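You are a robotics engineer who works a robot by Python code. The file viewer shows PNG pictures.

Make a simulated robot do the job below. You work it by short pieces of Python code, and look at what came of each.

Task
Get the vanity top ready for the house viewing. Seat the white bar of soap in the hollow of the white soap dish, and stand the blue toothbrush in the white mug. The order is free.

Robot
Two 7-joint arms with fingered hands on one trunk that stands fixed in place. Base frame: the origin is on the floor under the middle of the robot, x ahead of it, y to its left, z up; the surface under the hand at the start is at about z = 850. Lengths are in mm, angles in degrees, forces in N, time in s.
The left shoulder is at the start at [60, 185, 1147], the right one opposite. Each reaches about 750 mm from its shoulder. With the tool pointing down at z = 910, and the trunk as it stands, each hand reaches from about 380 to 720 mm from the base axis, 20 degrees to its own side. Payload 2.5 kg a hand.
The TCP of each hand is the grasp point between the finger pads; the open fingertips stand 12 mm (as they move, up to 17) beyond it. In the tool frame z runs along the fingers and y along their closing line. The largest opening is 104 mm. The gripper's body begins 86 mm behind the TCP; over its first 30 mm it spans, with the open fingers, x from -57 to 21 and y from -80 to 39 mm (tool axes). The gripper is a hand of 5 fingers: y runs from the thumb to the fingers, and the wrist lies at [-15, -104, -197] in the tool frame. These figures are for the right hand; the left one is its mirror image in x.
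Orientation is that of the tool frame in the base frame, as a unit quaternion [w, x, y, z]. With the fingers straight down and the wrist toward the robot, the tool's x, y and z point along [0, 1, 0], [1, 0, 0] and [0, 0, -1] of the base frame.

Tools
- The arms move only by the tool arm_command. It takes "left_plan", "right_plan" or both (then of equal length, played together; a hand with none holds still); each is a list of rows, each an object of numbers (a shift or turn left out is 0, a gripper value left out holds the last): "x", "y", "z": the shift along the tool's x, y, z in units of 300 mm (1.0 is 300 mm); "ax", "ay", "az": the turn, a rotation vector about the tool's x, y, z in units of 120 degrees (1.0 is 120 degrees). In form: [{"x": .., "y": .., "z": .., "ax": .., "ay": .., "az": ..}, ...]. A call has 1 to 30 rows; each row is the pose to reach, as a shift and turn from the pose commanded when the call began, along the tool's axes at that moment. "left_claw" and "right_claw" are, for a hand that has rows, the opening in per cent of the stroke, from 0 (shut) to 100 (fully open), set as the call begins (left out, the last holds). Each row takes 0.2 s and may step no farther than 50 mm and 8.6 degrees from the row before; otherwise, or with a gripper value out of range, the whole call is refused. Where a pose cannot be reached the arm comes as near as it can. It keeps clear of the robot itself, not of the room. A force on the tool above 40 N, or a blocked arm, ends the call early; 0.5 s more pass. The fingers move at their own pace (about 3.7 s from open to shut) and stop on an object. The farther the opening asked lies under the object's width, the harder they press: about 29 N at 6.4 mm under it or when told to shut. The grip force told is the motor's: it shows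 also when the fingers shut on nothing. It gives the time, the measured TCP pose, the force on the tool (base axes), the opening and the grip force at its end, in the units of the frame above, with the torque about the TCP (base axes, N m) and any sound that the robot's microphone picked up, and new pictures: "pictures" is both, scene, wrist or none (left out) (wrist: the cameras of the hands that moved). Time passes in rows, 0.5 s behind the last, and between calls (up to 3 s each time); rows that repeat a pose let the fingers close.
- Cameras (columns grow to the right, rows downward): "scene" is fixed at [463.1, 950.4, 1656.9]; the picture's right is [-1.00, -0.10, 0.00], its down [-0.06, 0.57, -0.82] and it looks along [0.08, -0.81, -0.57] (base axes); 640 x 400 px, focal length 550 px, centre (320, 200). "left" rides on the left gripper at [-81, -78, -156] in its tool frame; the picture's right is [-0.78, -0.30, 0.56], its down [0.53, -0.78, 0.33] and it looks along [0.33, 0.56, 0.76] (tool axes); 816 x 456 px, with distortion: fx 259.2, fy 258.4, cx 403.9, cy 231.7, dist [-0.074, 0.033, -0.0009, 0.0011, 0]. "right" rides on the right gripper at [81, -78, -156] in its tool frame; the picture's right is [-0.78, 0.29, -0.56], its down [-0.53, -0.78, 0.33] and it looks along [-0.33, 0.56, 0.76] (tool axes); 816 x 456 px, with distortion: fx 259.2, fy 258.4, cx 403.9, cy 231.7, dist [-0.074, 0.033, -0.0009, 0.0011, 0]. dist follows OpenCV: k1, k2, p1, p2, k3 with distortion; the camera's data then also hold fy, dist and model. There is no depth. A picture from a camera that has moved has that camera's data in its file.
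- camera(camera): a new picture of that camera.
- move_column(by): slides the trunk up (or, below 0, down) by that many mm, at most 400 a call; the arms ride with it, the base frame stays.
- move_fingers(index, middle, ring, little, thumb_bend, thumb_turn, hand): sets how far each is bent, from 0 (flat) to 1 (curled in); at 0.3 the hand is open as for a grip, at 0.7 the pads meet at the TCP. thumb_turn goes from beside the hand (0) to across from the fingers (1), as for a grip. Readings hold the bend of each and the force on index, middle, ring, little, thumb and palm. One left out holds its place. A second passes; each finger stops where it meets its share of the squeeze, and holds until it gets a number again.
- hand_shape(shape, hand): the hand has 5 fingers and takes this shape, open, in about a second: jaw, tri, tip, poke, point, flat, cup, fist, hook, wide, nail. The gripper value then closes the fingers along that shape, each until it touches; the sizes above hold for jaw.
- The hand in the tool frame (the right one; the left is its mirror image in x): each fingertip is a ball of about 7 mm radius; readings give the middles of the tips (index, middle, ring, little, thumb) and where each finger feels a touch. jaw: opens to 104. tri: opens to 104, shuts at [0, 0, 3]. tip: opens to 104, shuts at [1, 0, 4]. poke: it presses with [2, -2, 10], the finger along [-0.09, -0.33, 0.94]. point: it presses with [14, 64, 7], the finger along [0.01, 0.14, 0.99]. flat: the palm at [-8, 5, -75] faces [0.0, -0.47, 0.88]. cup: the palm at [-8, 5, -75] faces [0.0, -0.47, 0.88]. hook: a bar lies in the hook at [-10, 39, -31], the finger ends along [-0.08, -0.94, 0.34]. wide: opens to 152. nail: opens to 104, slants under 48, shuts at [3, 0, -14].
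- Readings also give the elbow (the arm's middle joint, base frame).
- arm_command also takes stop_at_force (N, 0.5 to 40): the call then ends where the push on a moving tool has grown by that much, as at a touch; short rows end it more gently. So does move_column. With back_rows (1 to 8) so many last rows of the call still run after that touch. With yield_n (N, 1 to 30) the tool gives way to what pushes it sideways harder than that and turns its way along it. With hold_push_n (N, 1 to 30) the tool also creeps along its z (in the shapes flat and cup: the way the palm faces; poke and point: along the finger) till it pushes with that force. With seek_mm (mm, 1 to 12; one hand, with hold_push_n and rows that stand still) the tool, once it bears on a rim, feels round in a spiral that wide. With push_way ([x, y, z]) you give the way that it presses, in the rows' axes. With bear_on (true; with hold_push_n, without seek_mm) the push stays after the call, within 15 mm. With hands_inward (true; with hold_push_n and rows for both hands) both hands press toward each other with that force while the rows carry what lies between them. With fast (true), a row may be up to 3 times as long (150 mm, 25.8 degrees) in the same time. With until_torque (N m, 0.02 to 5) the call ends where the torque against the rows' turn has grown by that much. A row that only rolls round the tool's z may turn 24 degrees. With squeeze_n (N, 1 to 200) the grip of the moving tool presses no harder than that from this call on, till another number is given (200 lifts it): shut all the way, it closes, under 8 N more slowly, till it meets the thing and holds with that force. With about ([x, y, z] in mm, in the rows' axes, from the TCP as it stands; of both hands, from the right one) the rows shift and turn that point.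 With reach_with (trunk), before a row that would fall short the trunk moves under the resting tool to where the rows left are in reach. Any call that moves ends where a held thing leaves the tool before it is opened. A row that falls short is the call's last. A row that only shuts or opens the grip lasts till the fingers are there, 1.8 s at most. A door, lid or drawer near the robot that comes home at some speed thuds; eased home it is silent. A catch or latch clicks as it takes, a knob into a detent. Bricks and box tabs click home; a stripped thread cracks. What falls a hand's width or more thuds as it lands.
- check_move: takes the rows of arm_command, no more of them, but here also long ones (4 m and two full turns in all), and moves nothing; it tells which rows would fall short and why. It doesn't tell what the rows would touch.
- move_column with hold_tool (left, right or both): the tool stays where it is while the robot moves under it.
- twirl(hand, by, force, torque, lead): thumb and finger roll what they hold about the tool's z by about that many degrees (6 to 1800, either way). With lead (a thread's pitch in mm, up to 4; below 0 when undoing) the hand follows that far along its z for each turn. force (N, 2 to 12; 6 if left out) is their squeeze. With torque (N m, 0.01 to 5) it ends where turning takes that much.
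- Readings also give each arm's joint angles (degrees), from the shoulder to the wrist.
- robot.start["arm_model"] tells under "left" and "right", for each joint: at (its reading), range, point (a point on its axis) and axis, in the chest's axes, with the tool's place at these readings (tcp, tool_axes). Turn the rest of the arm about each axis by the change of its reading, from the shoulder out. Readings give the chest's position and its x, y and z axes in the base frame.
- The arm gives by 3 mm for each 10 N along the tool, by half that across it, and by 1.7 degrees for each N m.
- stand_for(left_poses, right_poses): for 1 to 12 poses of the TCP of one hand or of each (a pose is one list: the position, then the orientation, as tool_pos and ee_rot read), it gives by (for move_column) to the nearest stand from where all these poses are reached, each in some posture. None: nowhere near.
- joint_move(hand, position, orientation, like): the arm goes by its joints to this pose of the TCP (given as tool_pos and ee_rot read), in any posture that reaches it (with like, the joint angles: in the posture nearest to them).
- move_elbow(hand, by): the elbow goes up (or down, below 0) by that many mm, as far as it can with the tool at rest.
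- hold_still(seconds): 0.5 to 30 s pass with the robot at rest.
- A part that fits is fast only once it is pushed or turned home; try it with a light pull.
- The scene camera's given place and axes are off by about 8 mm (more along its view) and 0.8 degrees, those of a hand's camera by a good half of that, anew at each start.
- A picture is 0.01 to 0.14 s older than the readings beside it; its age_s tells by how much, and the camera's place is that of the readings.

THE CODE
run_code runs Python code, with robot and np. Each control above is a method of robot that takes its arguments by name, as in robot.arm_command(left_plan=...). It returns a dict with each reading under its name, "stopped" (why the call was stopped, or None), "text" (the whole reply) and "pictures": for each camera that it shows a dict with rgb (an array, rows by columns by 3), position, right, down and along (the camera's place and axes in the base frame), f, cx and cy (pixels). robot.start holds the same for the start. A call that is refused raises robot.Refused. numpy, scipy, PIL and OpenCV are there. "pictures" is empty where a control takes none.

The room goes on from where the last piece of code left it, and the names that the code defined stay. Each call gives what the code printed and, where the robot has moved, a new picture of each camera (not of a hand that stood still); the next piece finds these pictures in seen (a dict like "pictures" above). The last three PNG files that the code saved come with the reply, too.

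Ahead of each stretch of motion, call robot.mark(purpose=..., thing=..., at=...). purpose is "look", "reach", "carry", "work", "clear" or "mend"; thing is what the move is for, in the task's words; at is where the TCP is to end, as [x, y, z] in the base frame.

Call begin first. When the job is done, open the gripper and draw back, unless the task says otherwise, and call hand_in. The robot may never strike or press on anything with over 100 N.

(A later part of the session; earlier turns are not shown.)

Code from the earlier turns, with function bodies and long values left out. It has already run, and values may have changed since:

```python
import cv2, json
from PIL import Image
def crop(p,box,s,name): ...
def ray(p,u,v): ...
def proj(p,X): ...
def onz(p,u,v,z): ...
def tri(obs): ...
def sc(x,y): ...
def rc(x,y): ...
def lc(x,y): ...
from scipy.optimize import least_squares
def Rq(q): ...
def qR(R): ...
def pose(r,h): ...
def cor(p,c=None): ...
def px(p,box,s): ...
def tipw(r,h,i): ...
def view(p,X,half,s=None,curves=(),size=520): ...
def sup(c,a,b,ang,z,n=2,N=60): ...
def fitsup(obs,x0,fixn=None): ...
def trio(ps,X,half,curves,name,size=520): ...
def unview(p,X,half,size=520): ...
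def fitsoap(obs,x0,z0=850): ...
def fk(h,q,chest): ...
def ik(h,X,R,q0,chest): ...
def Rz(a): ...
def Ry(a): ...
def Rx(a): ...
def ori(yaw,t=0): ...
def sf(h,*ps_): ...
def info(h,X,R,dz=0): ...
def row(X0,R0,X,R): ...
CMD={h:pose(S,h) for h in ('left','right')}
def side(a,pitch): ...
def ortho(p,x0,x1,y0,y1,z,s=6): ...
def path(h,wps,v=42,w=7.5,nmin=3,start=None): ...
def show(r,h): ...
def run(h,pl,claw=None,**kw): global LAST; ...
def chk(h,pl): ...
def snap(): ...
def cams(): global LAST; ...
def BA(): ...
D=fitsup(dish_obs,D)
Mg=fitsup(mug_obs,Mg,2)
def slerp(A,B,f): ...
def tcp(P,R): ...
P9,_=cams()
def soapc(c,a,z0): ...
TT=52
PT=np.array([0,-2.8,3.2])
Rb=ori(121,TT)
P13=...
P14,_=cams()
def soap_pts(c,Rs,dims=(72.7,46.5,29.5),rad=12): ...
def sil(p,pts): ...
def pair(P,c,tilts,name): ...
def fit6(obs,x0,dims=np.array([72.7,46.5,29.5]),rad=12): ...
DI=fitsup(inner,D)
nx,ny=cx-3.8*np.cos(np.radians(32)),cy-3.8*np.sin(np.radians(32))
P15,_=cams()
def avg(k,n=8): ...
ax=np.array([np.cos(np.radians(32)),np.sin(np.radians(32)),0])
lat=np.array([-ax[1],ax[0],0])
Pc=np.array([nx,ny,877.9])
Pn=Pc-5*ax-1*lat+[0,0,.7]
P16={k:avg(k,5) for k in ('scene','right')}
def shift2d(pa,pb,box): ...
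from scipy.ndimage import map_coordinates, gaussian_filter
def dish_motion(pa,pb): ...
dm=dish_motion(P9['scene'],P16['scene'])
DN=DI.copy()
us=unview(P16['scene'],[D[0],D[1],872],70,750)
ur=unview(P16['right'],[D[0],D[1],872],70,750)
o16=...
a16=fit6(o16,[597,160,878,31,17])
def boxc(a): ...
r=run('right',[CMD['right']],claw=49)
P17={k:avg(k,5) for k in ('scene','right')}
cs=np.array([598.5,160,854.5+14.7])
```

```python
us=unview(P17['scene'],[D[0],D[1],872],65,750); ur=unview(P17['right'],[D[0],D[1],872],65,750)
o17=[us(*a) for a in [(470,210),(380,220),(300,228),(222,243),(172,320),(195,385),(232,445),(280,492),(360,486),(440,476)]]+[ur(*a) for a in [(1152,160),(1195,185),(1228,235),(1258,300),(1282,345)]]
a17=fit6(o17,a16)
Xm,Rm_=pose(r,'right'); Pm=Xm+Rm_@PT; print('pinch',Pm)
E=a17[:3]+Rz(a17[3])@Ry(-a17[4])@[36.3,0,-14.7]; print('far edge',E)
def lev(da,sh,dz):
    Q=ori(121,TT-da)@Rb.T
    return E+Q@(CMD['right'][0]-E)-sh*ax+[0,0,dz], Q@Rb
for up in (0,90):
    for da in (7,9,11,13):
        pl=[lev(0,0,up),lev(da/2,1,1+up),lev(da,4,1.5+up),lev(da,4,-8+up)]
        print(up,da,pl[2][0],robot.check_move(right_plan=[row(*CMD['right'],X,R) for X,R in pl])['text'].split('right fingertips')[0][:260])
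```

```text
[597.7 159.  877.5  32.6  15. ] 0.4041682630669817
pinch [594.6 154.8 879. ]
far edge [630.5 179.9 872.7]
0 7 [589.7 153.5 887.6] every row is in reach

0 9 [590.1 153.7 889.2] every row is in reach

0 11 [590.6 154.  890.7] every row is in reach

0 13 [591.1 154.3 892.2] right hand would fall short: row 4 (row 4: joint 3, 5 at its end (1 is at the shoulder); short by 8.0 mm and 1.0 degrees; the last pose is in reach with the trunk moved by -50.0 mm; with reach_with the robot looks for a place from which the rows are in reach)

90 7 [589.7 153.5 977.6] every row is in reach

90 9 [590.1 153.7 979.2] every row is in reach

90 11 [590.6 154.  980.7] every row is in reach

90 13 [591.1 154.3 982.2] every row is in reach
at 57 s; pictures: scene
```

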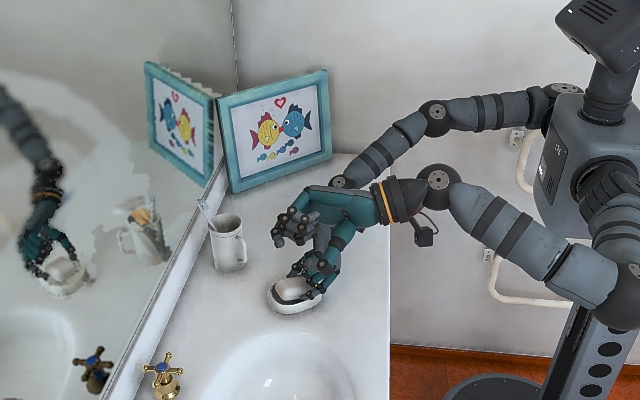

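```python
robot.mark(purpose='mend',thing='white bar of soap',at=lev(9,4.5,-6)[0].tolist())
r=run('right',[(CMD['right'][0]+[0,0,1.5],Rb)],claw=0,squeeze_n=12)
assert 36<r['right_finger_gap']<47
pl=[lev(2,.3,.8),lev(5,1,1.5),lev(8,2,1.8),lev(9,3.3,1.8),lev(9,4.5,1.8)]
r=run('right',pl)
print(CMD['right'][0],[tipw(r,'right',i) for i in (0,4)])
P18={k:avg(k,5) for k in ('scene','right')}
Image.fromarray(np.hstack([view(P18[k],[D[0],D[1],872],65,size=750) for k in ('scene','right')])).save('a.png')
print(dish_motion(P17['scene'],P18['scene']))
```

```text
stopped None t 57.4 chest [4.6, 2.9, 1145.2]
  tool_pos [591.0, 156.0, 882.3]
  ee_rot [0.422, -0.239, 0.867, 0.118]
  force [1.7, 0.6, -0.6]
  moment [-0.01, 0.02, 0.02]
  finger_gap 41.9
  finger_force 12.2
  bend [0.54, 0.94, 0.97, 0.97, 0.52, 1.0]
  finger forces [7.7, 0.0, 0.0, 0.1, 7.7, 0.0]
  fingertips [[0.7, 26.6, 3.9], [-8.8, -4.4, -48.9], [-25.0, -6.9, -58.4], [-36.0, -7.9, -62.7], [-1.1, -30.7, 3.0]]
  joint angles [88.1, -4.7, -130.3, 42.3, -161.3, -30.4, -159.7]
  elbow [328.6, -147.2, 1125.4]
{'right_touch': [[0.3, 22.7, 4.0], None, None, None, [0.1, -26.2, 1.9]], "right joints allow a turn about the tool's z of": [50.0, -20.0]}
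stopped None t 59.6 chest [4.8, 3.0, 1145.3]
  tool_pos [587.8, 154.0, 890.2]
  ee_rot [0.353, -0.25, 0.897, 0.097]
  force [0.2, -0.3, -1.3]
  moment [0.0, -0.02, 0.04]
  finger_gap 40.0
  finger_force 12.2
  bend [0.55, 1.0, 1.0, 1.0, 0.53, 1.0]
  finger forces [11.6, 0.1, 0.0, 0.1, 11.6, 0.1]
  fingertips [[0.6, 25.7, 4.4], [-9.2, -2.5, -57.2], [-25.4, -5.8, -65.5], [-37.4, -6.1, -70.4], [-1.1, -30.7, 3.0]]
  joint angles [90.9, -11.1, -139.5, 32.1, -163.2, -41.3, -142.6]
  elbow [322.5, -120.5, 1135.0]
{'right_touch': [[-0.1, 22.1, 3.8], None, None, None, [-0.1, -26.7, 3.4]], "right joints allow a turn about the tool's z of": [70.0, 0.0]}
[589.9 153.6 890.9] [array([576.7, 177.3, 886.5]), array([606.1, 129.2, 888.8])]
[-2.9 -0.5 -0.1]
at 60 s; pictures: scene, right, a.png
```

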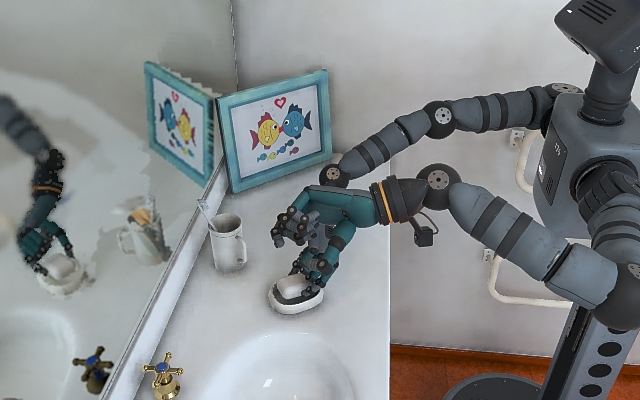

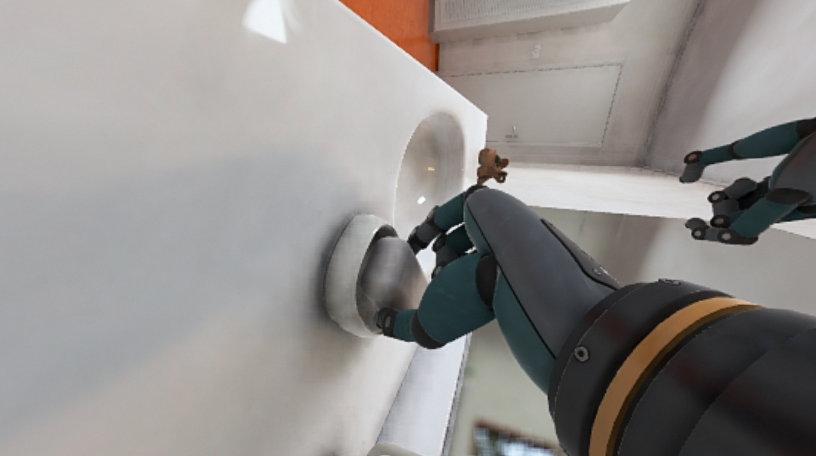

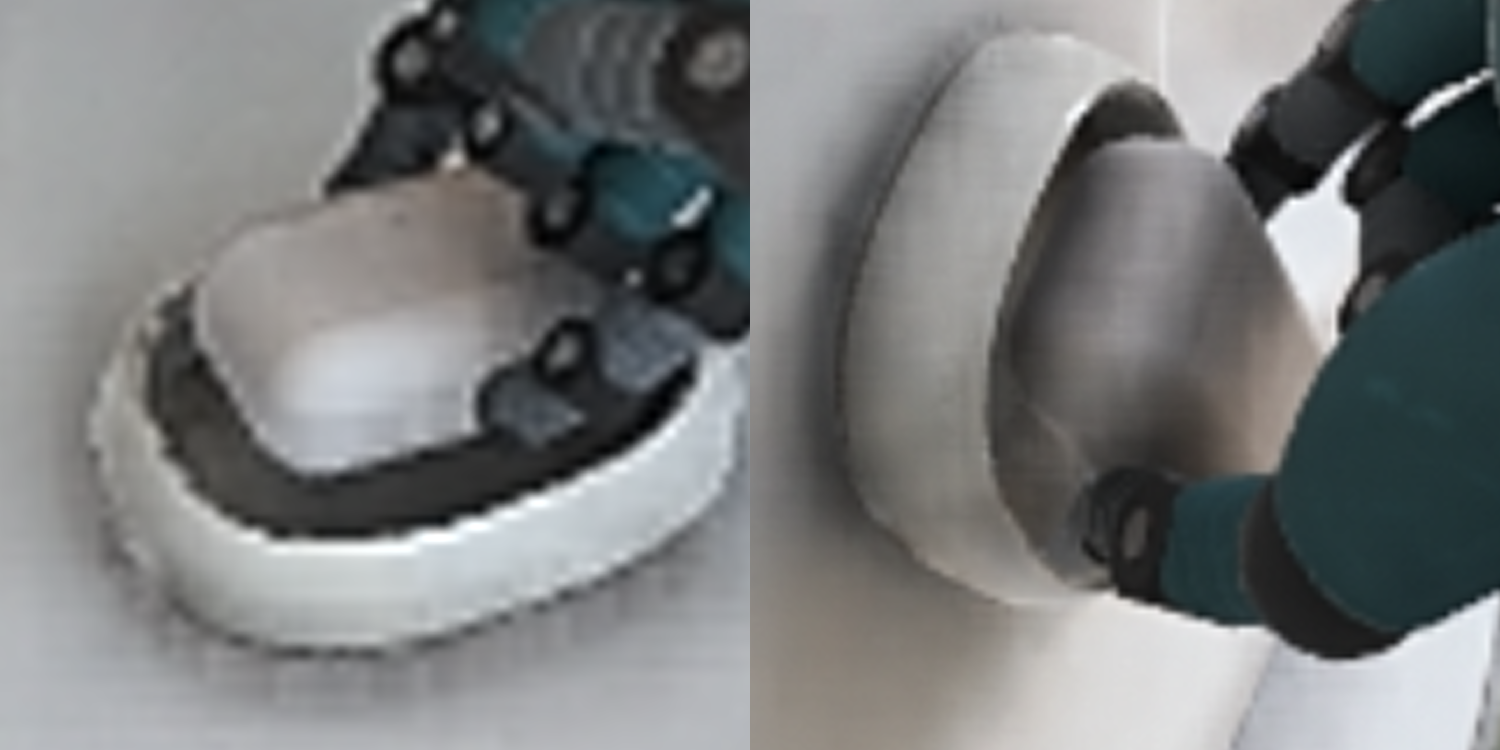

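```python
pl=[lev(9,s,z) for s,z in ((5,.5),(5.5,-1),(5.8,-2.5),(5.8,-4),(5.8,-5.5),(5.5,-7),(5.2,-8.5),(5,-10))]
r=run('right',pl,stop_at_force=2)
print(CMD['right'][0],[tipw(r,'right',i) for i in (0,4)])
P19={k:avg(k,5) for k in ('scene','right')}
Image.fromarray(np.hstack([view(P19[k],[D[0],D[1],872],65,size=750) for k in ('scene','right')])).save('a.png')
print(dish_motion(P18['scene'],P19['scene']))
Image.fromarray(np.hstack([cv2.resize(P['right']['rgb'][200:350,320:460],None,fx=5,fy=5,interpolation=cv2.INTER_CUBIC) for P in (P18,P19)])).save('b.png')
```

```text
stopped None t 61.6 chest [4.5, 3.1, 1145.3]
  tool_pos [586.8, 152.6, 889.5]
  ee_rot [0.353, -0.25, 0.897, 0.096]
  force [0.8, 0.1, 0.9]
  moment [-0.03, 0.06, 0.03]
  finger_gap 39.8
  finger_force 11.8
  bend [0.55, 1.0, 1.0, 1.0, 0.53, 1.0]
  finger forces [12.0, 0.1, 0.0, 0.0, 11.6, 0.1]
  fingertips [[0.6, 25.7, 4.4], [-9.2, -2.5, -57.2], [-25.4, -5.8, -65.5], [-37.4, -6.1, -70.4], [-1.1, -30.7, 3.0]]
  joint angles [90.9, -10.8, -139.4, 32.8, -163.2, -41.0, -142.9]
  elbow [324.3, -120.6, 1136.1]
{'right_touch': [[0.4, 21.7, 4.2], None, None, None, [-1.5, -25.6, 3.2]], "right joints allow a turn about the tool's z of": [70.0, 0.0]}
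[588.6 152.7 888.3] [array([575.7, 175.9, 885.8]), array([605.1, 127.8, 888.2])]
[-0.4 -0.3  0.4]
at 62 s; pictures: scene, a.png, b.png
```

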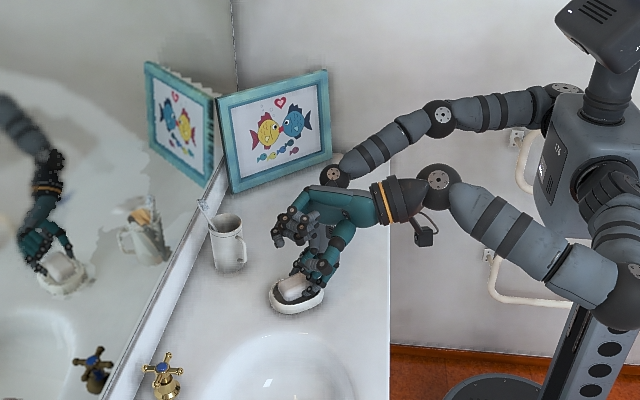

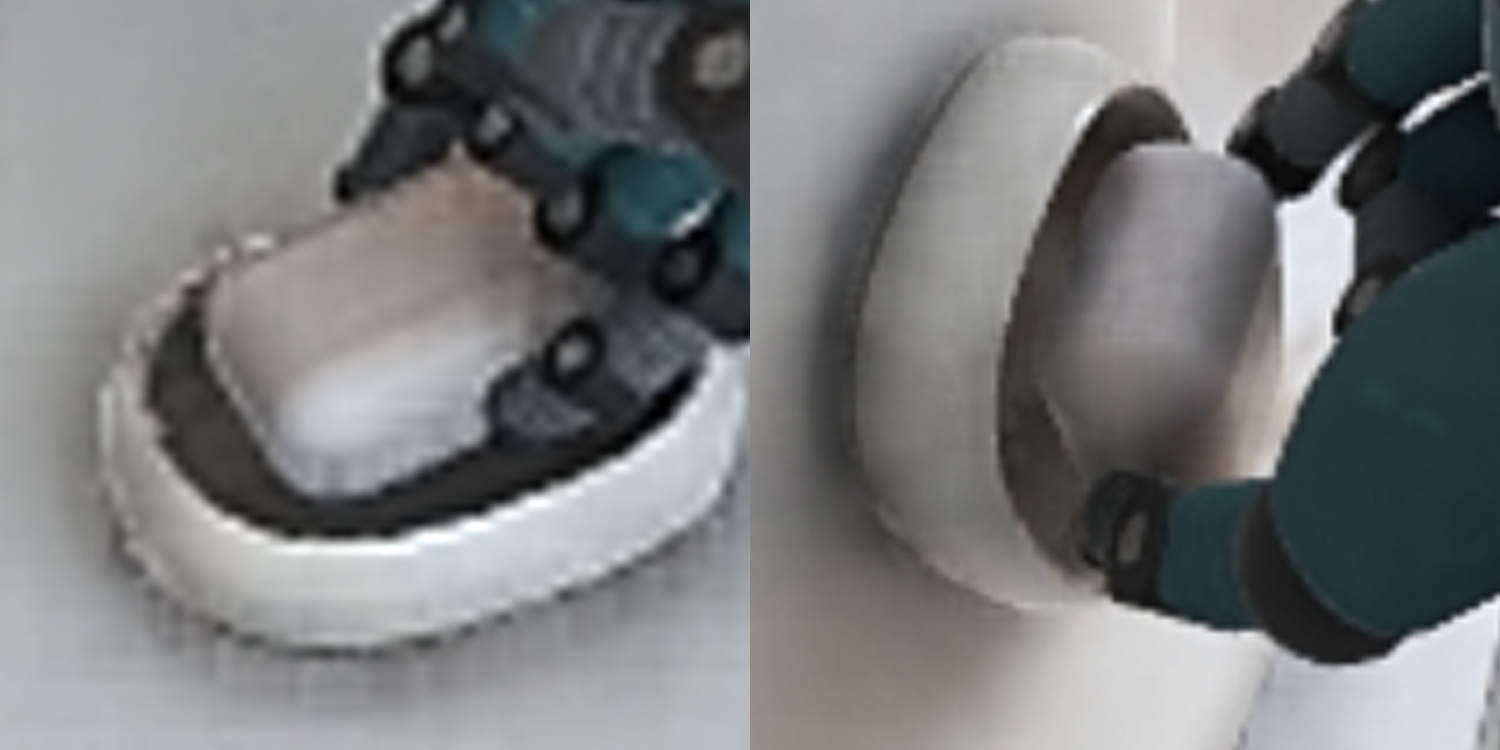

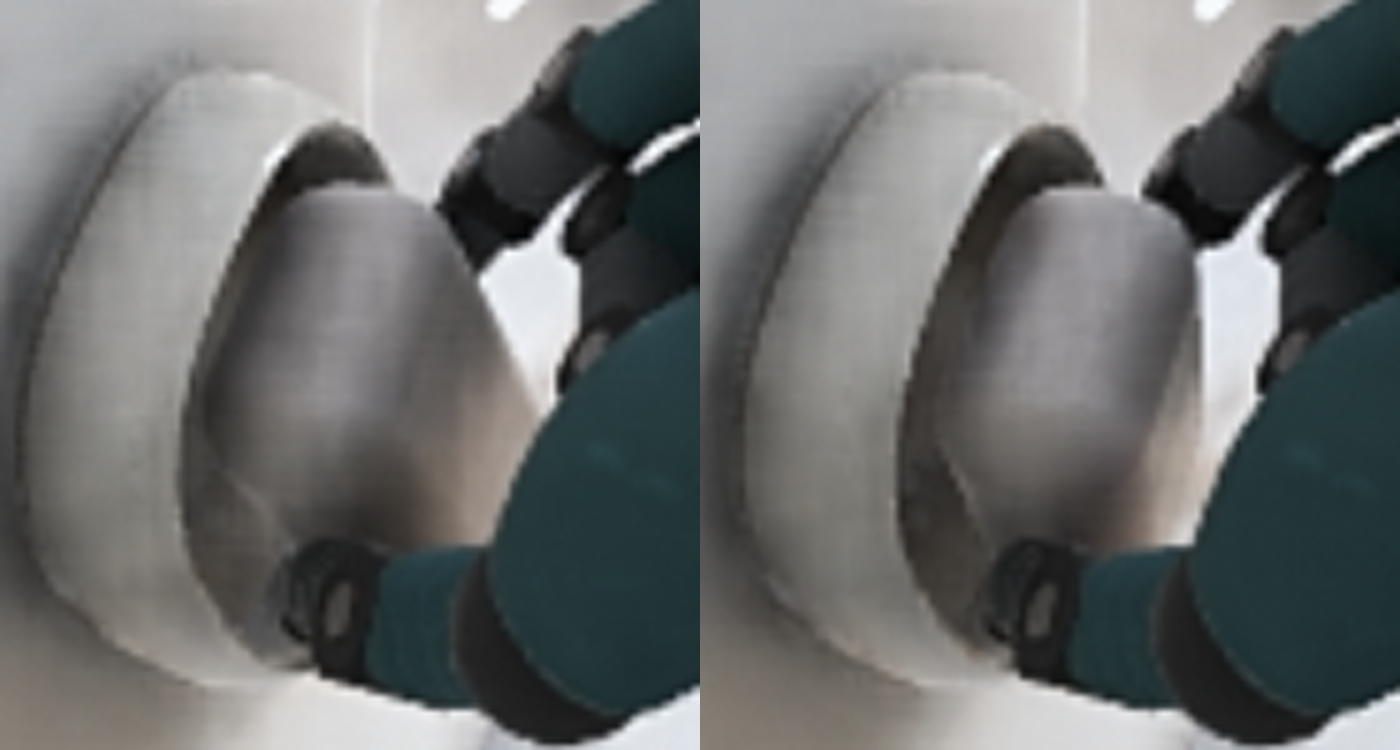

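```python
us=unview(P19['scene'],[D[0],D[1],872],65,750); ur=unview(P19['right'],[D[0],D[1],872],65,750)
o19=[us(*a) for a in [(440,165),(350,207),(280,240),(222,275),(205,325),(232,390),(270,455),(325,498),(400,480),(470,447)]]+[ur(*a) for a in [(1170,145),(1115,165),(1080,225),(1050,310),(1035,375),(1060,440),(1080,478),(1235,160),(1272,200),(1281,280),(1281,380)]]
a19=fit6(o19,[593,157,886,32,-8])
in19=[us(*a) for a in [(190,285),(160,325),(148,375),(165,440),(215,505),(290,535),(370,538),(470,520),(570,480),(650,428),(695,365)]]+[ur(*a) for a in [(1143,87),(1100,110),(1060,165),(1020,255),(1000,350),(1000,440),(1022,520),(1065,570),(1175,105)]]
def refit(obs,D0):
    def res(x):
        r=[]
        for p,u,v in obs:
            X=onz(cor(p),u,v,x[3]); d=X[:2]-x[:2]; t=np.arctan2(d[1],d[0])-np.radians(x[2]); n=D0[6]
            r.append((np.linalg.norm(d)-(abs(np.cos(t)/D0[2])**n+abs(np.sin(t)/D0[3])**n)**(-1/n))*(1 if p['name']=='scene' else .6))
        return r
    s=least_squares(res,[D0[0],D0[1],D0[4],D0[5]]); o=D0.copy(); o[[0,1,4,5]]=s.x; print(o,np.std(s.fun)); return o
DN=refit(in19,DI); print(Rz(-DN[4])@np.r_[a19[:2]-DN[:2],0])
Rs=Rz(a19[3])@Ry(-a19[4])
print('near bottom',a19[:3]+Rs@[-36.3,0,-14.7],'far bottom',a19[:3]+Rs@[36.3,0,-14.7])
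Image.fromarray(np.hstack([view(P19[k],[D[0],D[1],872],65,curves=[sil(P19[k],soap_pts(a19[:3],Rs)),sup(DN,DN[2],DN[3],DN[4],DN[5],DN[6]),boxc(a19)],size=750) for k in ('scene','right')])).save('a.png')
```

```text
[592.5 155.8 883.4  33.9  -9.4] 0.4327736135583228
[595.2 158.8  44.6  37.8  29.9 873.7   2.7] 0.8566227218372278
[-3.8 -1.3  0. ]
near bottom [560.8 134.5 874.8] far bottom [620.3 174.5 863. ]
at 62 s; pictures: a.png
```

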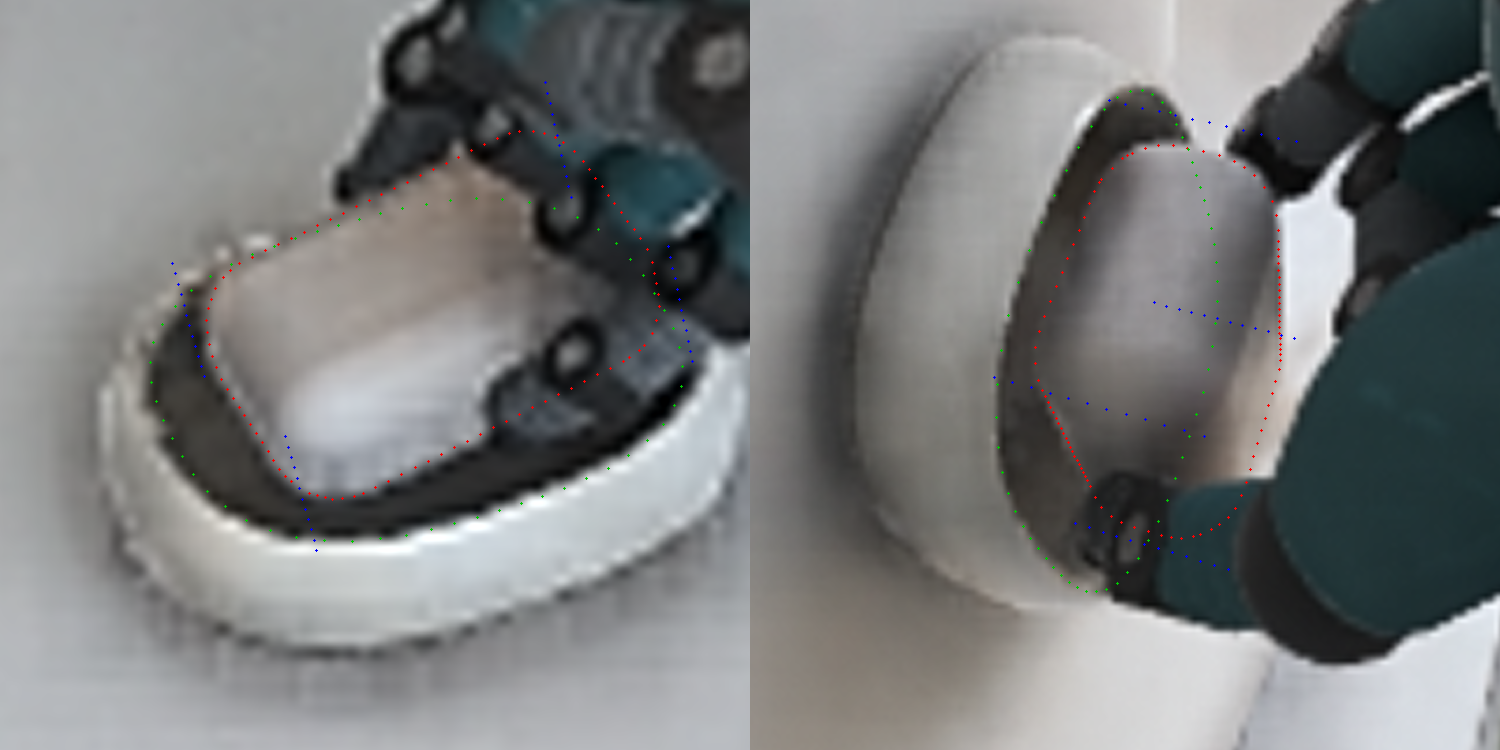

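```python
N0=a19[:3]+Rs@[-36.3,0,-14.7]; XB,RBs=CMD['right'][0].copy(),CMD['right'][1].copy()
def lv(da,sh,la,dz):
    Rn=ori(121,43+da); Q=Rn@RBs.T
    return N0+Q@(XB-N0)+sh*ax+la*lat+[0,0,dz], Rn
pl=[lv(1.5,1,.2,1.6),lv(3,3.5,.5,2.2),lv(4,6,.8,2.2),lv(4,7.5,.8,2.2)]
print([p[0] for p in pl])
if chk('right',pl+[lv(4,7.5,.8,-12)]):
    robot.mark(purpose='mend',thing='white bar of soap',at=lv(4,7.5,.8,-10)[0].tolist())
    r=run('right',pl)
    P20={k:avg(k,5) for k in ('scene','right')}
    Image.fromarray(np.hstack([view(P20[k],[D[0],D[1],872],65,curves=[sup(DN,DN[2],DN[3],DN[4],DN[5],DN[6])],size=750) for k in ('scene','right')])).save('a.png')
    print(dish_motion(P19['scene'],P20['scene']))
```

```text
[array([589. , 153.2, 890.7]), array([590.7, 154.6, 892.2]), array([592.4, 156. , 892.8]), array([593.7, 156.8, 892.8])]
5 every row is in reach
right fingertips at the last pose, as now bent (base frame): [[580.0, 181.0, 875.0], [562.0, 136.0, 924.0], [568.0, 137.0, 941.0], [573.0, 139.0, 953.0], [610.0, 132.0, 877.0]]
stopped None t 62.6 chest [4.8, 3.0, 1145.3]
  tool_pos [591.5, 157.7, 891.8]
  ee_rot [0.383, -0.247, 0.884, 0.106]
  force [-0.1, 0.0, -0.6]
  moment [0.04, 0.02, -0.04]
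  finger_gap 39.9
  finger_force 12.0
  bend [0.55, 1.0, 1.0, 1.0, 0.53, 1.0]
  finger forces [11.5, 0.1, 0.0, 0.0, 11.6, 0.0]
  fingertips [[0.6, 25.7, 4.4], [-9.2, -2.5, -57.2], [-24.8, -4.3, -65.6], [-37.1, -4.7, -71.7], [1.1, -30.9, 3.7]]
  joint angles [90.6, -9.1, -136.1, 35.9, -162.3, -36.9, -148.8]
  elbow [325.9, -127.4, 1135.1]
{'right_touch': [[0.9, 22.1, 4.4], None, None, None, [0.2, -25.8, 2.9]], "right joints allow a turn about the tool's z of": [60.0, -10.0]}
[0.8 0.4 0.4]
at 63 s; pictures: scene, right, a.png
```

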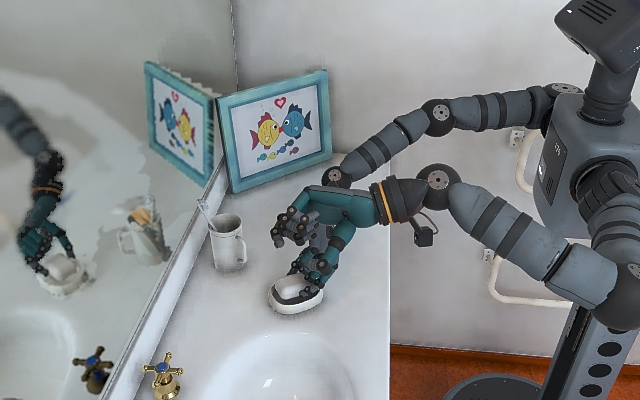

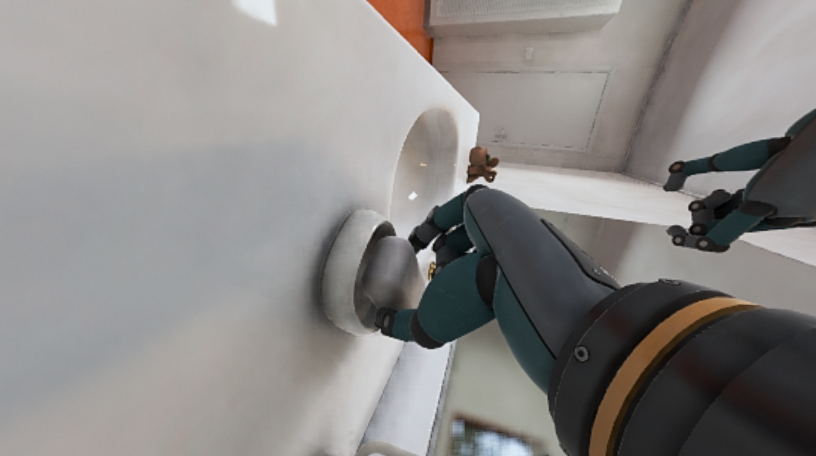

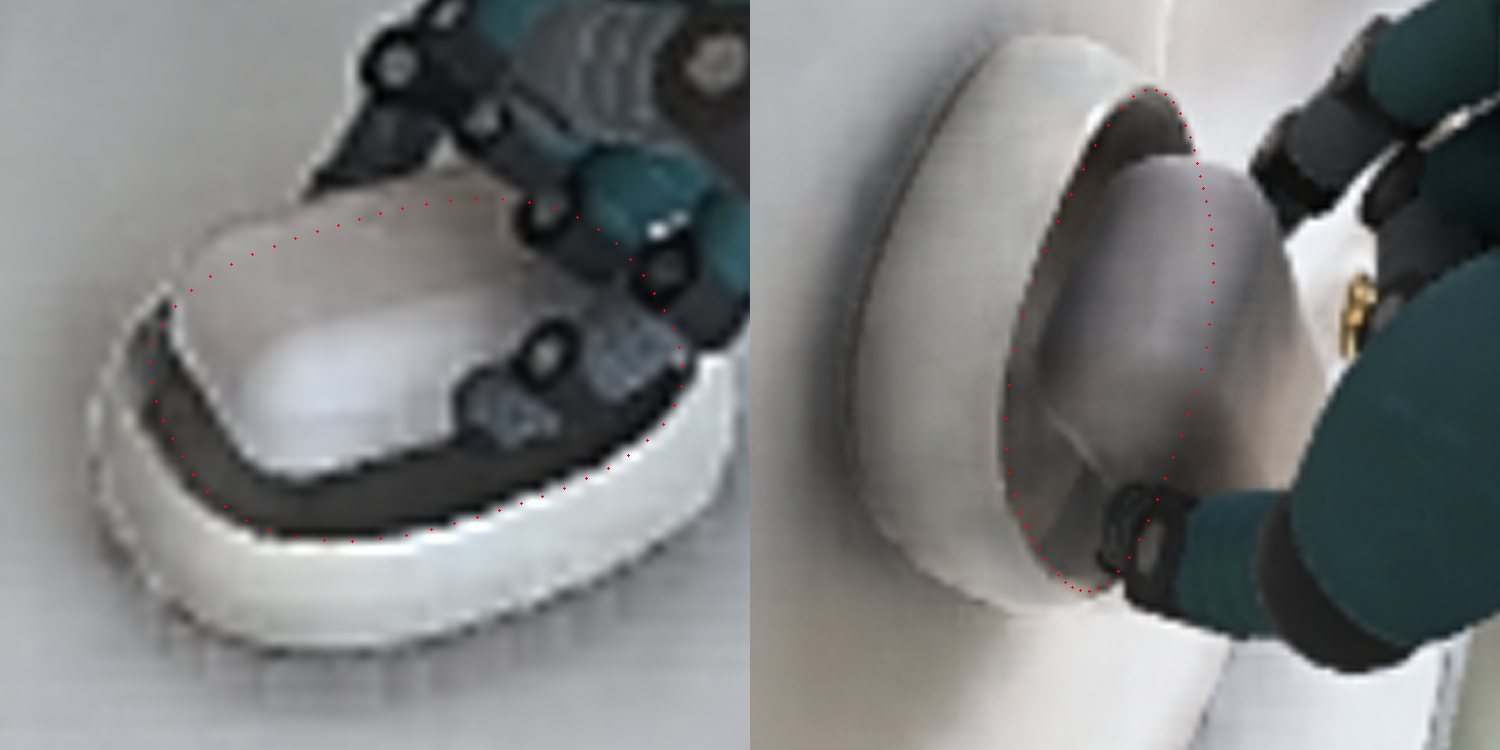

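```python
us=unview(P20['scene'],[D[0],D[1],872],65,750); ur=unview(P20['right'],[D[0],D[1],872],65,750)
o20=[us(*a) for a in [(440,168),(370,187),(290,205),(215,228),(172,300),(190,365),(228,430),(285,478),(360,465),(440,442)]]+[ur(*a) for a in [(1180,155),(1125,168),(1085,230),(1055,310),(1040,385),(1075,440),(1110,485),(1235,170),(1272,215),(1298,290),(1325,370)]]
a20=fit6(o20,[598,160,886,32,3])
in20=[us(*a) for a in [(165,300),(140,335),(135,385),(155,445),(205,508),(280,537),(370,540),(470,520),(570,480),(650,425),(692,365)]]+[ur(*a) for a in [(1150,92),(1108,120),(1065,190),(1030,275),(1006,365),(1004,450),(1026,540),(1070,588),(1183,122)]]
DN2=refit(in20,DI); print(Rz(-DN2[4])@np.r_[a20[:2]-DN2[:2],0])
Rs=Rz(a20[3])@Ry(-a20[4])
print('near bottom',a20[:3]+Rs@[-36.3,0,-14.7],'far bottom',a20[:3]+Rs@[36.3,0,-14.7])
us=unview(P18['scene'],[D[0],D[1],872],65,750); ur=unview(P18['right'],[D[0],D[1],872],65,750)
o18=[us(*a) for a in [(450,168),(380,185),(300,210),(230,235),(195,300),(212,365),(250,430),(310,477),(390,460),(460,438)]]+[ur(*a) for a in [(1150,137),(1095,152),(1055,215),(1025,290),(1010,365),(1045,420),(1080,460),(1205,152),(1250,205),(1290,280),(1320,345)]]
a18=fit6(o18,[594,158,885,32,6])
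print([tipw(r,'right',i) for i in (0,4)])
Image.fromarray(np.hstack([view(P20[k],[D[0],D[1],872],65,curves=[sil(P20[k],soap_pts(a20[:3],Rs)),sup(DN2,DN2[2],DN2[3],DN2[4],DN2[5],DN2[6]),boxc(a20)],size=750) for k in ('scene','right')])).save('a.png')
```

```text
[597.1 159.6 885.9  31.8   5. ] 0.32253520755544485
[596.9 158.9  44.6  37.8  29.1 872.8   2.7] 0.977779838788841
[0.5 0.5 0. ]
near bottom [567.4 141.2 868.1] far bottom [628.9 179.3 874.4]
[593.5 157.4 884.5  32.9   5.7] 0.34880204280212473
[array([580.6, 181.1, 888.3]), array([609.2, 132.3, 888.5])]
at 63 s; pictures: a.png
```

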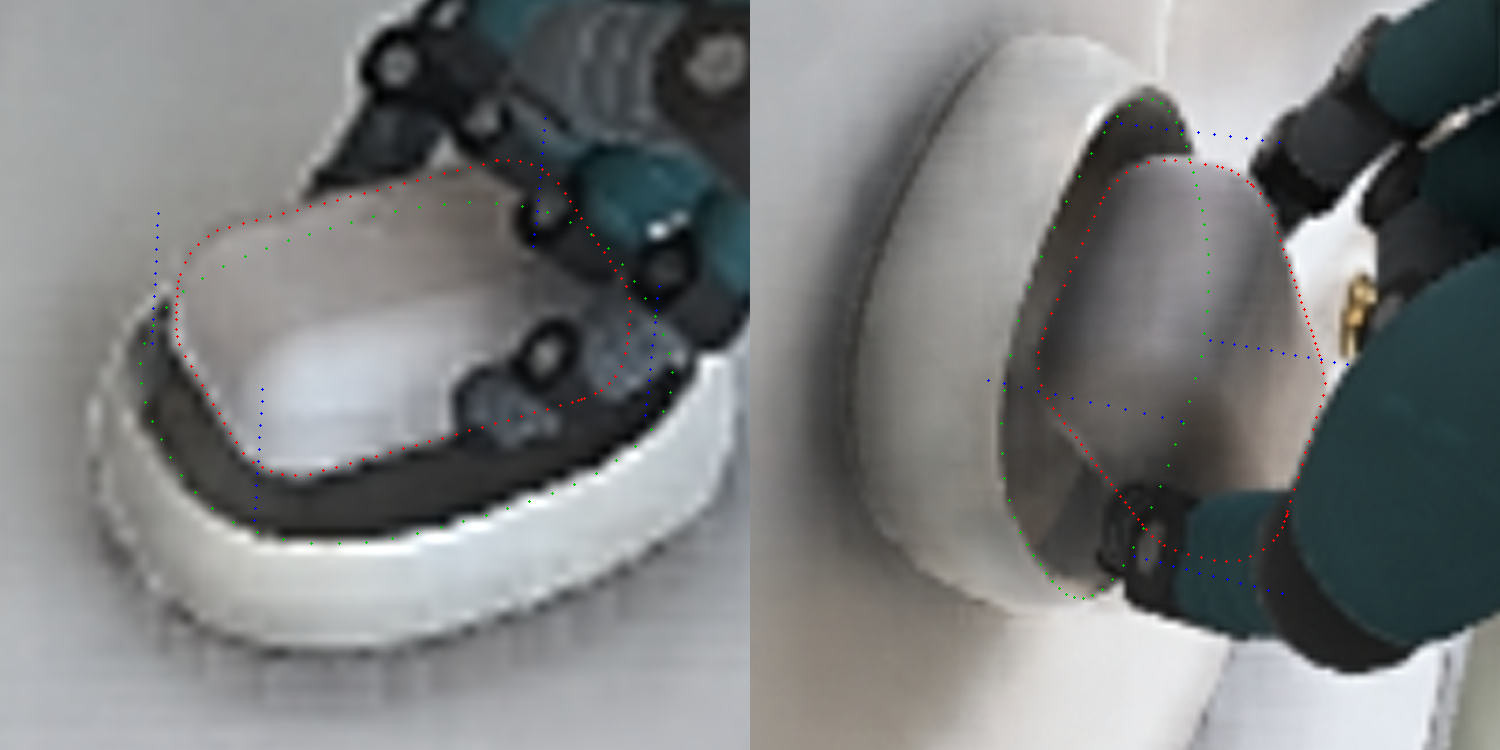

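```python
XB,RBs=CMD['right'][0].copy(),CMD['right'][1].copy()
pl=[(XB-s*ax-.3*lat+[0,0,z],RBs) for s,z in ((1.8,0),(3,0),(3,-.7),(2.9,-2),(2.7,-3.5),(2.5,-5),(2.3,-6.5),(2.2,-8),(2.1,-9.5),(2,-10.5))]
print([p[0] for p in pl])
robot.mark(purpose='mend',thing='white bar of soap',at=pl[-1][0].tolist())
r=run('right',pl,stop_at_force=2)
print([tipw(r,'right',i) for i in (0,4)])
P21={k:avg(k,5) for k in ('scene','right')}
Image.fromarray(np.hstack([view(P21[k],[D[0],D[1],872],65,curves=[sil(P21[k],soap_pts(a20[:3]+np.array(r['right_tool_pos'])-[591.5,157.7,891.8],Rs))],size=750) for k in ('scene','right')])).save('a.png')
print(dish_motion(P20['scene'],P21['scene']))
```

```text
[array([592.3, 155.6, 892.8]), array([591.3, 155. , 892.8]), array([591.3, 155. , 892.1]), array([591.4, 155.1, 890.8]), array([591.5, 155.2, 889.3]), array([591.7, 155.3, 887.8]), array([591.9, 155.4, 886.3]), array([592. , 155.4, 884.8]), array([592. , 155.5, 883.3]), array([592.1, 155.5, 882.3])]
stopped None t 65.2 chest [4.7, 2.9, 1145.3]
  tool_pos [590.0, 155.7, 881.9]
  ee_rot [0.383, -0.247, 0.884, 0.106]
  force [0.2, -0.7, -1.4]
  moment [0.01, 0.0, 0.01]
  finger_gap 39.9
  finger_force 12.1
  bend [0.55, 1.0, 1.0, 1.0, 0.55, 1.0]
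  finger forces [12.1, 0.0, 0.1, 0.0, 12.1, 0.0]
  fingertips [[0.6, 25.7, 4.4], [-9.2, -2.5, -57.2], [-24.8, -4.3, -65.6], [-37.1, -4.7, -71.7], [0.7, -31.2, 2.9]]
  joint angles [89.3, -8.7, -135.8, 36.2, -162.3, -36.3, -150.2]
  elbow [324.5, -129.4, 1128.8]
{'right_touch': [[1.1, 21.0, 3.7], None, None, None, [-0.4, -25.7, 2.8]], "right joints allow a turn about the tool's z of": [60.0, -10.0]}
[array([579.1, 179.1, 878.4]), array([607.6, 129.8, 879.5])]
[-0.8 -0.1 -0.6]
at 65 s; pictures: scene, right, a.png
```

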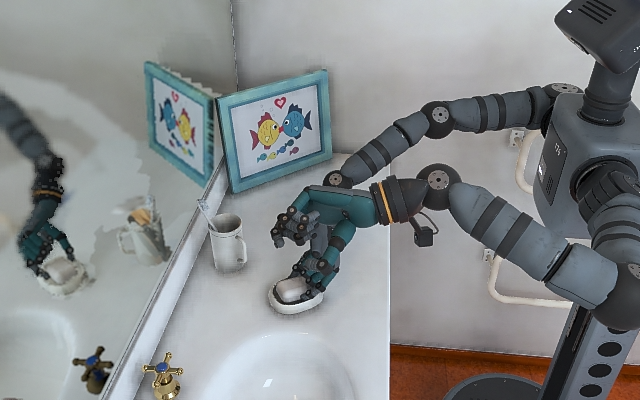

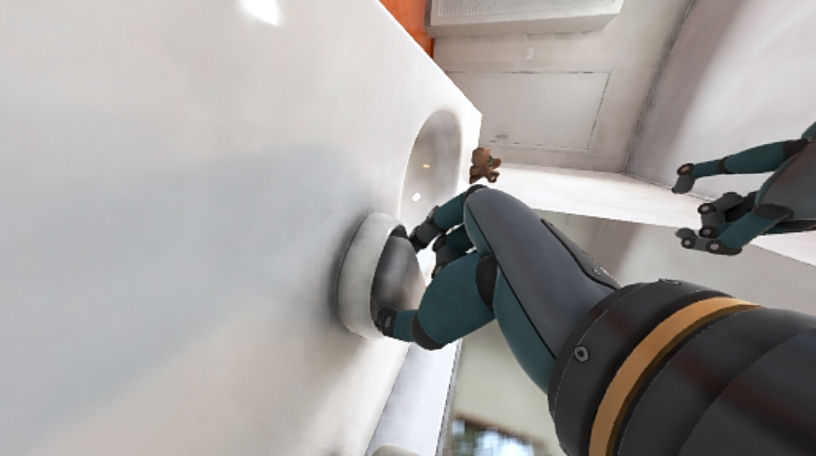

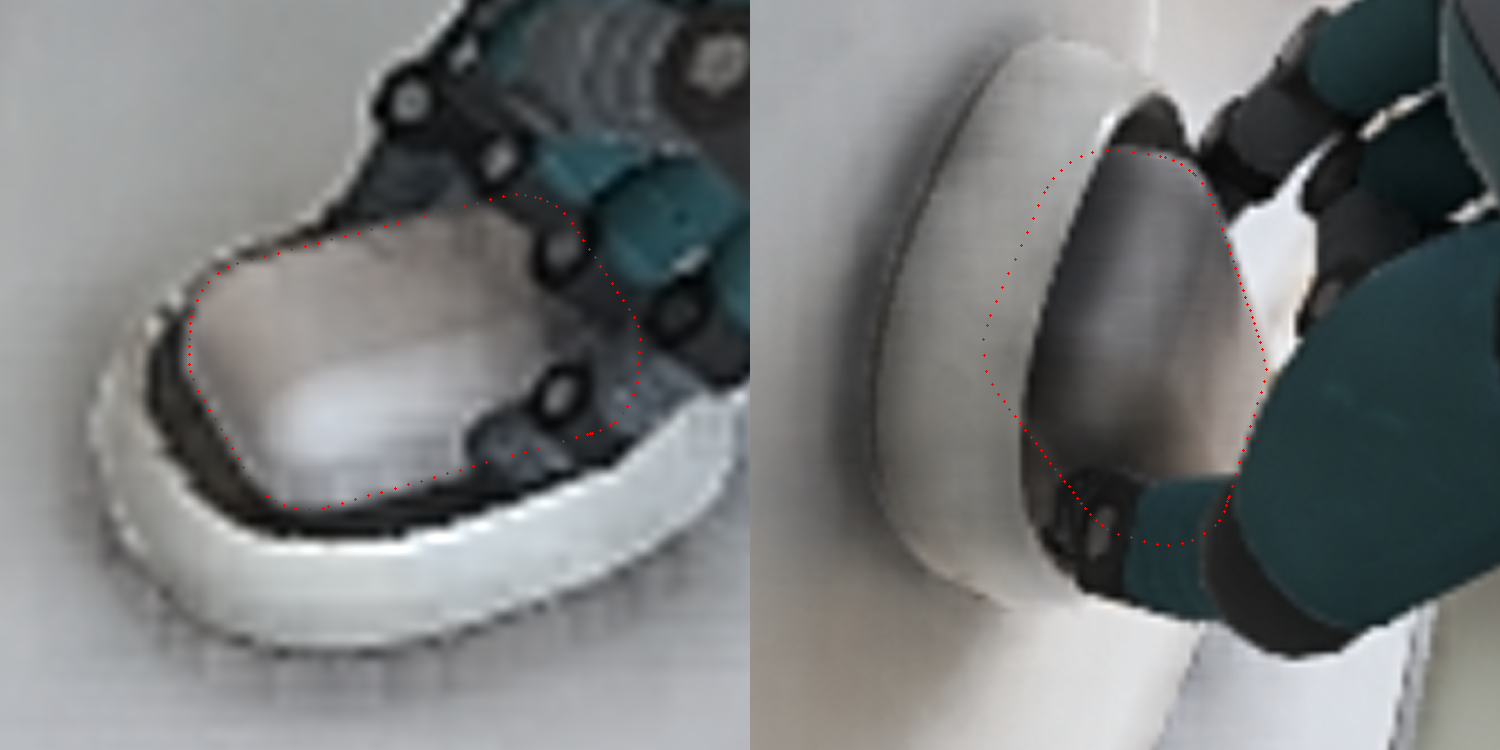

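```python
robot.mark(purpose='clear',thing='white bar of soap',at=CMD['right'][0].tolist())
r=run('right',[CMD['right']],claw=47)
P22={k:avg(k,5) for k in ('scene','right')}
cs=np.array([595.8,158,854+14.7])
Image.fromarray(np.hstack([view(P22[k],[D[0],D[1],872],65,curves=[sil(P22[k],soap_pts(cs,Rz(32)))],size=750) for k in ('scene','right')])).save('a.png')
```

```text
stopped None t 66.5 chest [4.4, 2.9, 1145.3]
  tool_pos [589.9, 155.5, 882.9]
  ee_rot [0.384, -0.246, 0.884, 0.107]
  force [1.4, 0.3, 2.1]
  moment [0.01, 0.0, 0.0]
  finger_gap 48.4
  finger_force 0.1
  bend [0.52, 1.0, 1.0, 1.0, 0.5, 1.0]
  finger forces [1.9, 0.2, 0.0, 0.0, 1.7, 0.0]
  fingertips [[1.1, 30.4, 3.7], [-9.2, -2.5, -57.2], [-24.8, -4.3, -65.6], [-37.1, -4.7, -71.7], [-1.4, -33.6, 2.9]]
  joint angles [89.4, -8.7, -135.7, 36.2, -162.2, -36.2, -150.2]
  elbow [323.8, -126.3, 1132.2]
{'left_mean force': [-0.02, 0.0, -0.12], 'right_mean force': [-0.15, -0.04, 0.18], 'right_touch': [[2.9, 35.3, 9.5], None, None, None, [2.9, -39.3, 9.5]], "right joints allow a turn about the tool's z of": [60.0, -10.0]}
at 66 s; pictures: scene, right, a.png
```

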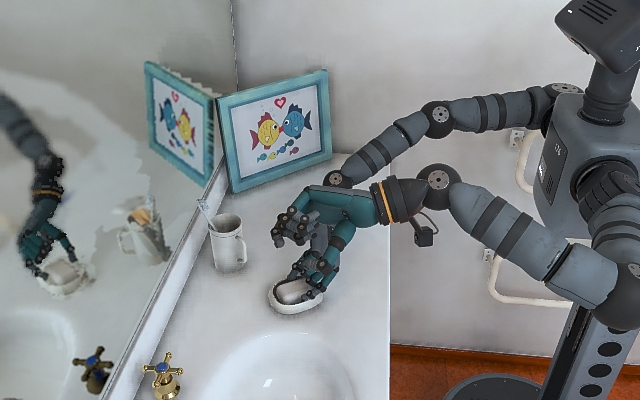

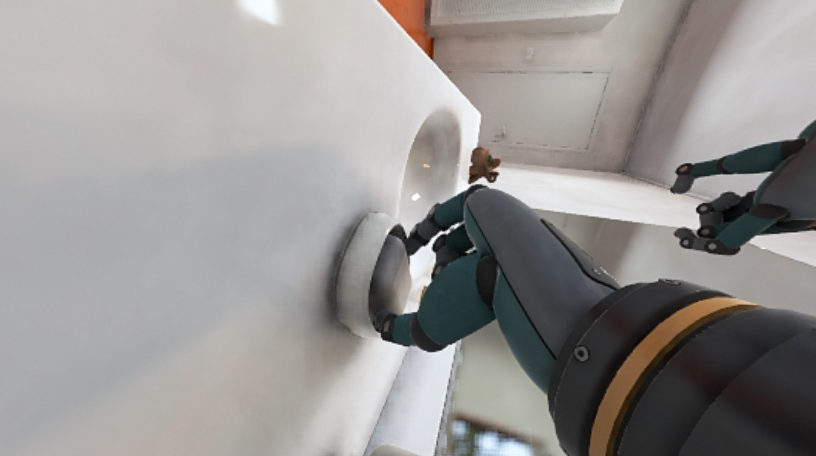

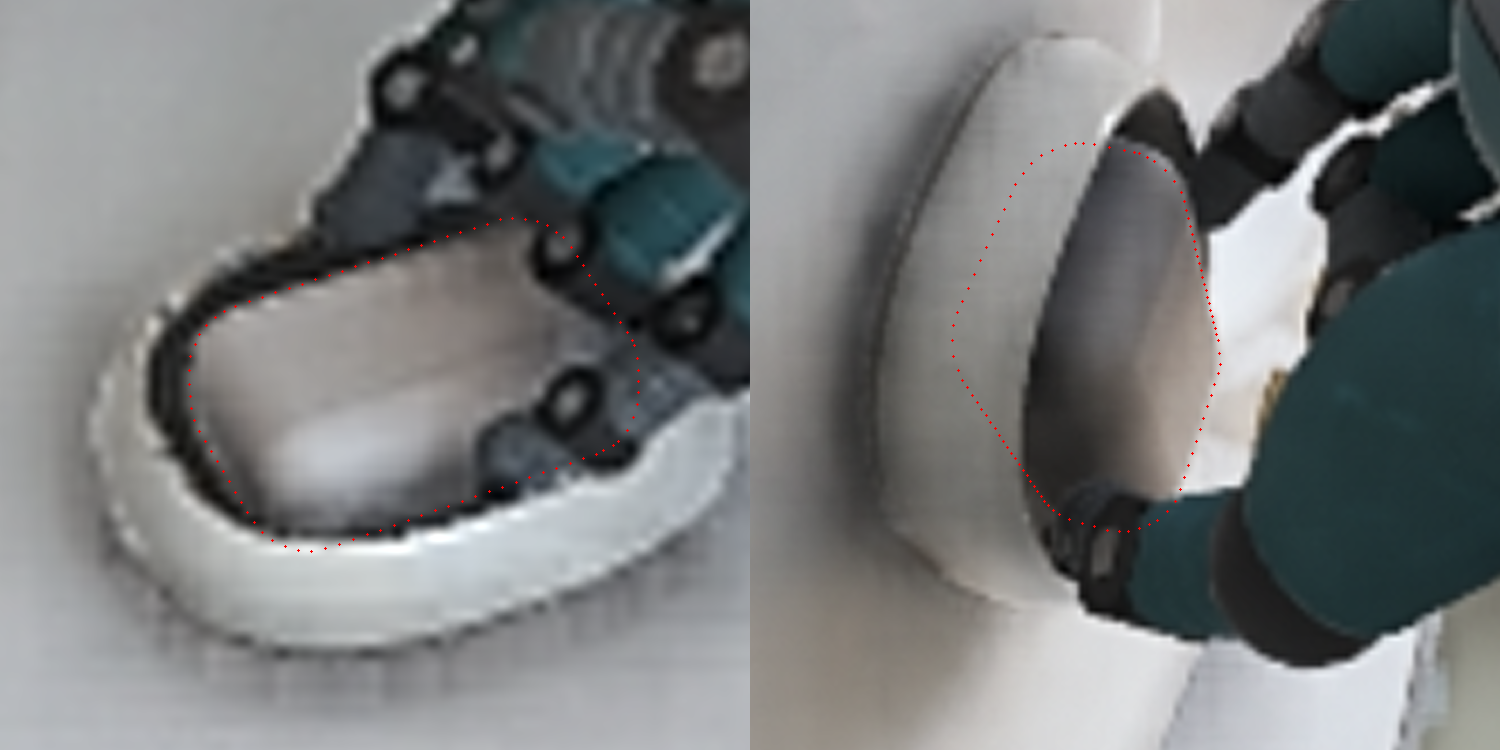

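```python
XB,RBs=CMD['right'][0].copy(),CMD['right'][1].copy()
XF=np.array([530,20,1060.]); RF=ori(80,35)
robot.mark(purpose='clear',thing='white bar of soap',at=XF.tolist())
r=run('right',[(XB+[0,0,z],RBs) for z in (2,5,10)])
if max(r['right_finger forces'])<.6:
    pl=path('right',[(XB+[-8,-6,50],RBs),(XF,RF)],v=35)
    if chk('right',pl): r=run('right',pl,claw=100)
P23={k:avg(k,5) for k in ('scene','right')}
Image.fromarray(np.hstack([view(P23[k],[D[0],D[1],872],75,curves=[sil(P23[k],soap_pts(cs,Rz(32)))],size=650) for k in ('scene','right')])).save('a.png')
trio([P23['scene'],P23['right']],[Mg[0],Mg[1],940],120,[sup(Mg,34,34,0,Mg[5])],'b.png',650)
print(dish_motion(P9['scene'],P23['scene']))
```

```text
stopped None t 68.2 chest [4.6, 2.9, 1145.3]
  tool_pos [590.3, 157.8, 892.4]
  ee_rot [0.384, -0.247, 0.884, 0.106]
  force [0.3, -0.1, 1.0]
  moment [-0.03, 0.0, -0.01]
  finger_gap 49.4
  finger_force 0.0
  bend [0.51, 0.93, 0.95, 0.96, 0.5, 1.0]
  finger forces [0.0, 0.0, 0.0, 0.0, 0.0, 0.0]
  fingertips [[0.8, 30.9, 4.6], [-9.3, -4.0, -48.5], [-24.4, -7.1, -54.7], [-36.7, -8.9, -62.0], [-0.3, -33.2, 3.1]]
  joint angles [91.0, -8.5, -135.9, 37.3, -162.2, -36.2, -149.2]
  elbow [323.1, -131.8, 1138.7]
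{"right joints allow a turn about the tool's z of": [60.0, -10.0]}
11 right hand would fall short: row 9, 10, 11 (row 9: joint 3, 5 at its end (1 is at the shoulder); short by 5.0 mm and 2.0 degrees; another posture of the arm reaches the last pose; with reach_with the robot looks for a place from which the rows are in reach)
right fingertips at the last pose, as now bent (base frame): [[536.0, 50.0, 1056.0], [508.0, 20.0, 1104.0], [516.0, 15.0, 1119.0], [521.0, 13.0, 1131.0], [524.0, -12.0, 1057.0]]
[-4.7 -0.3 -4.3]
at 68 s; pictures: scene, right, a.png, b.png
```

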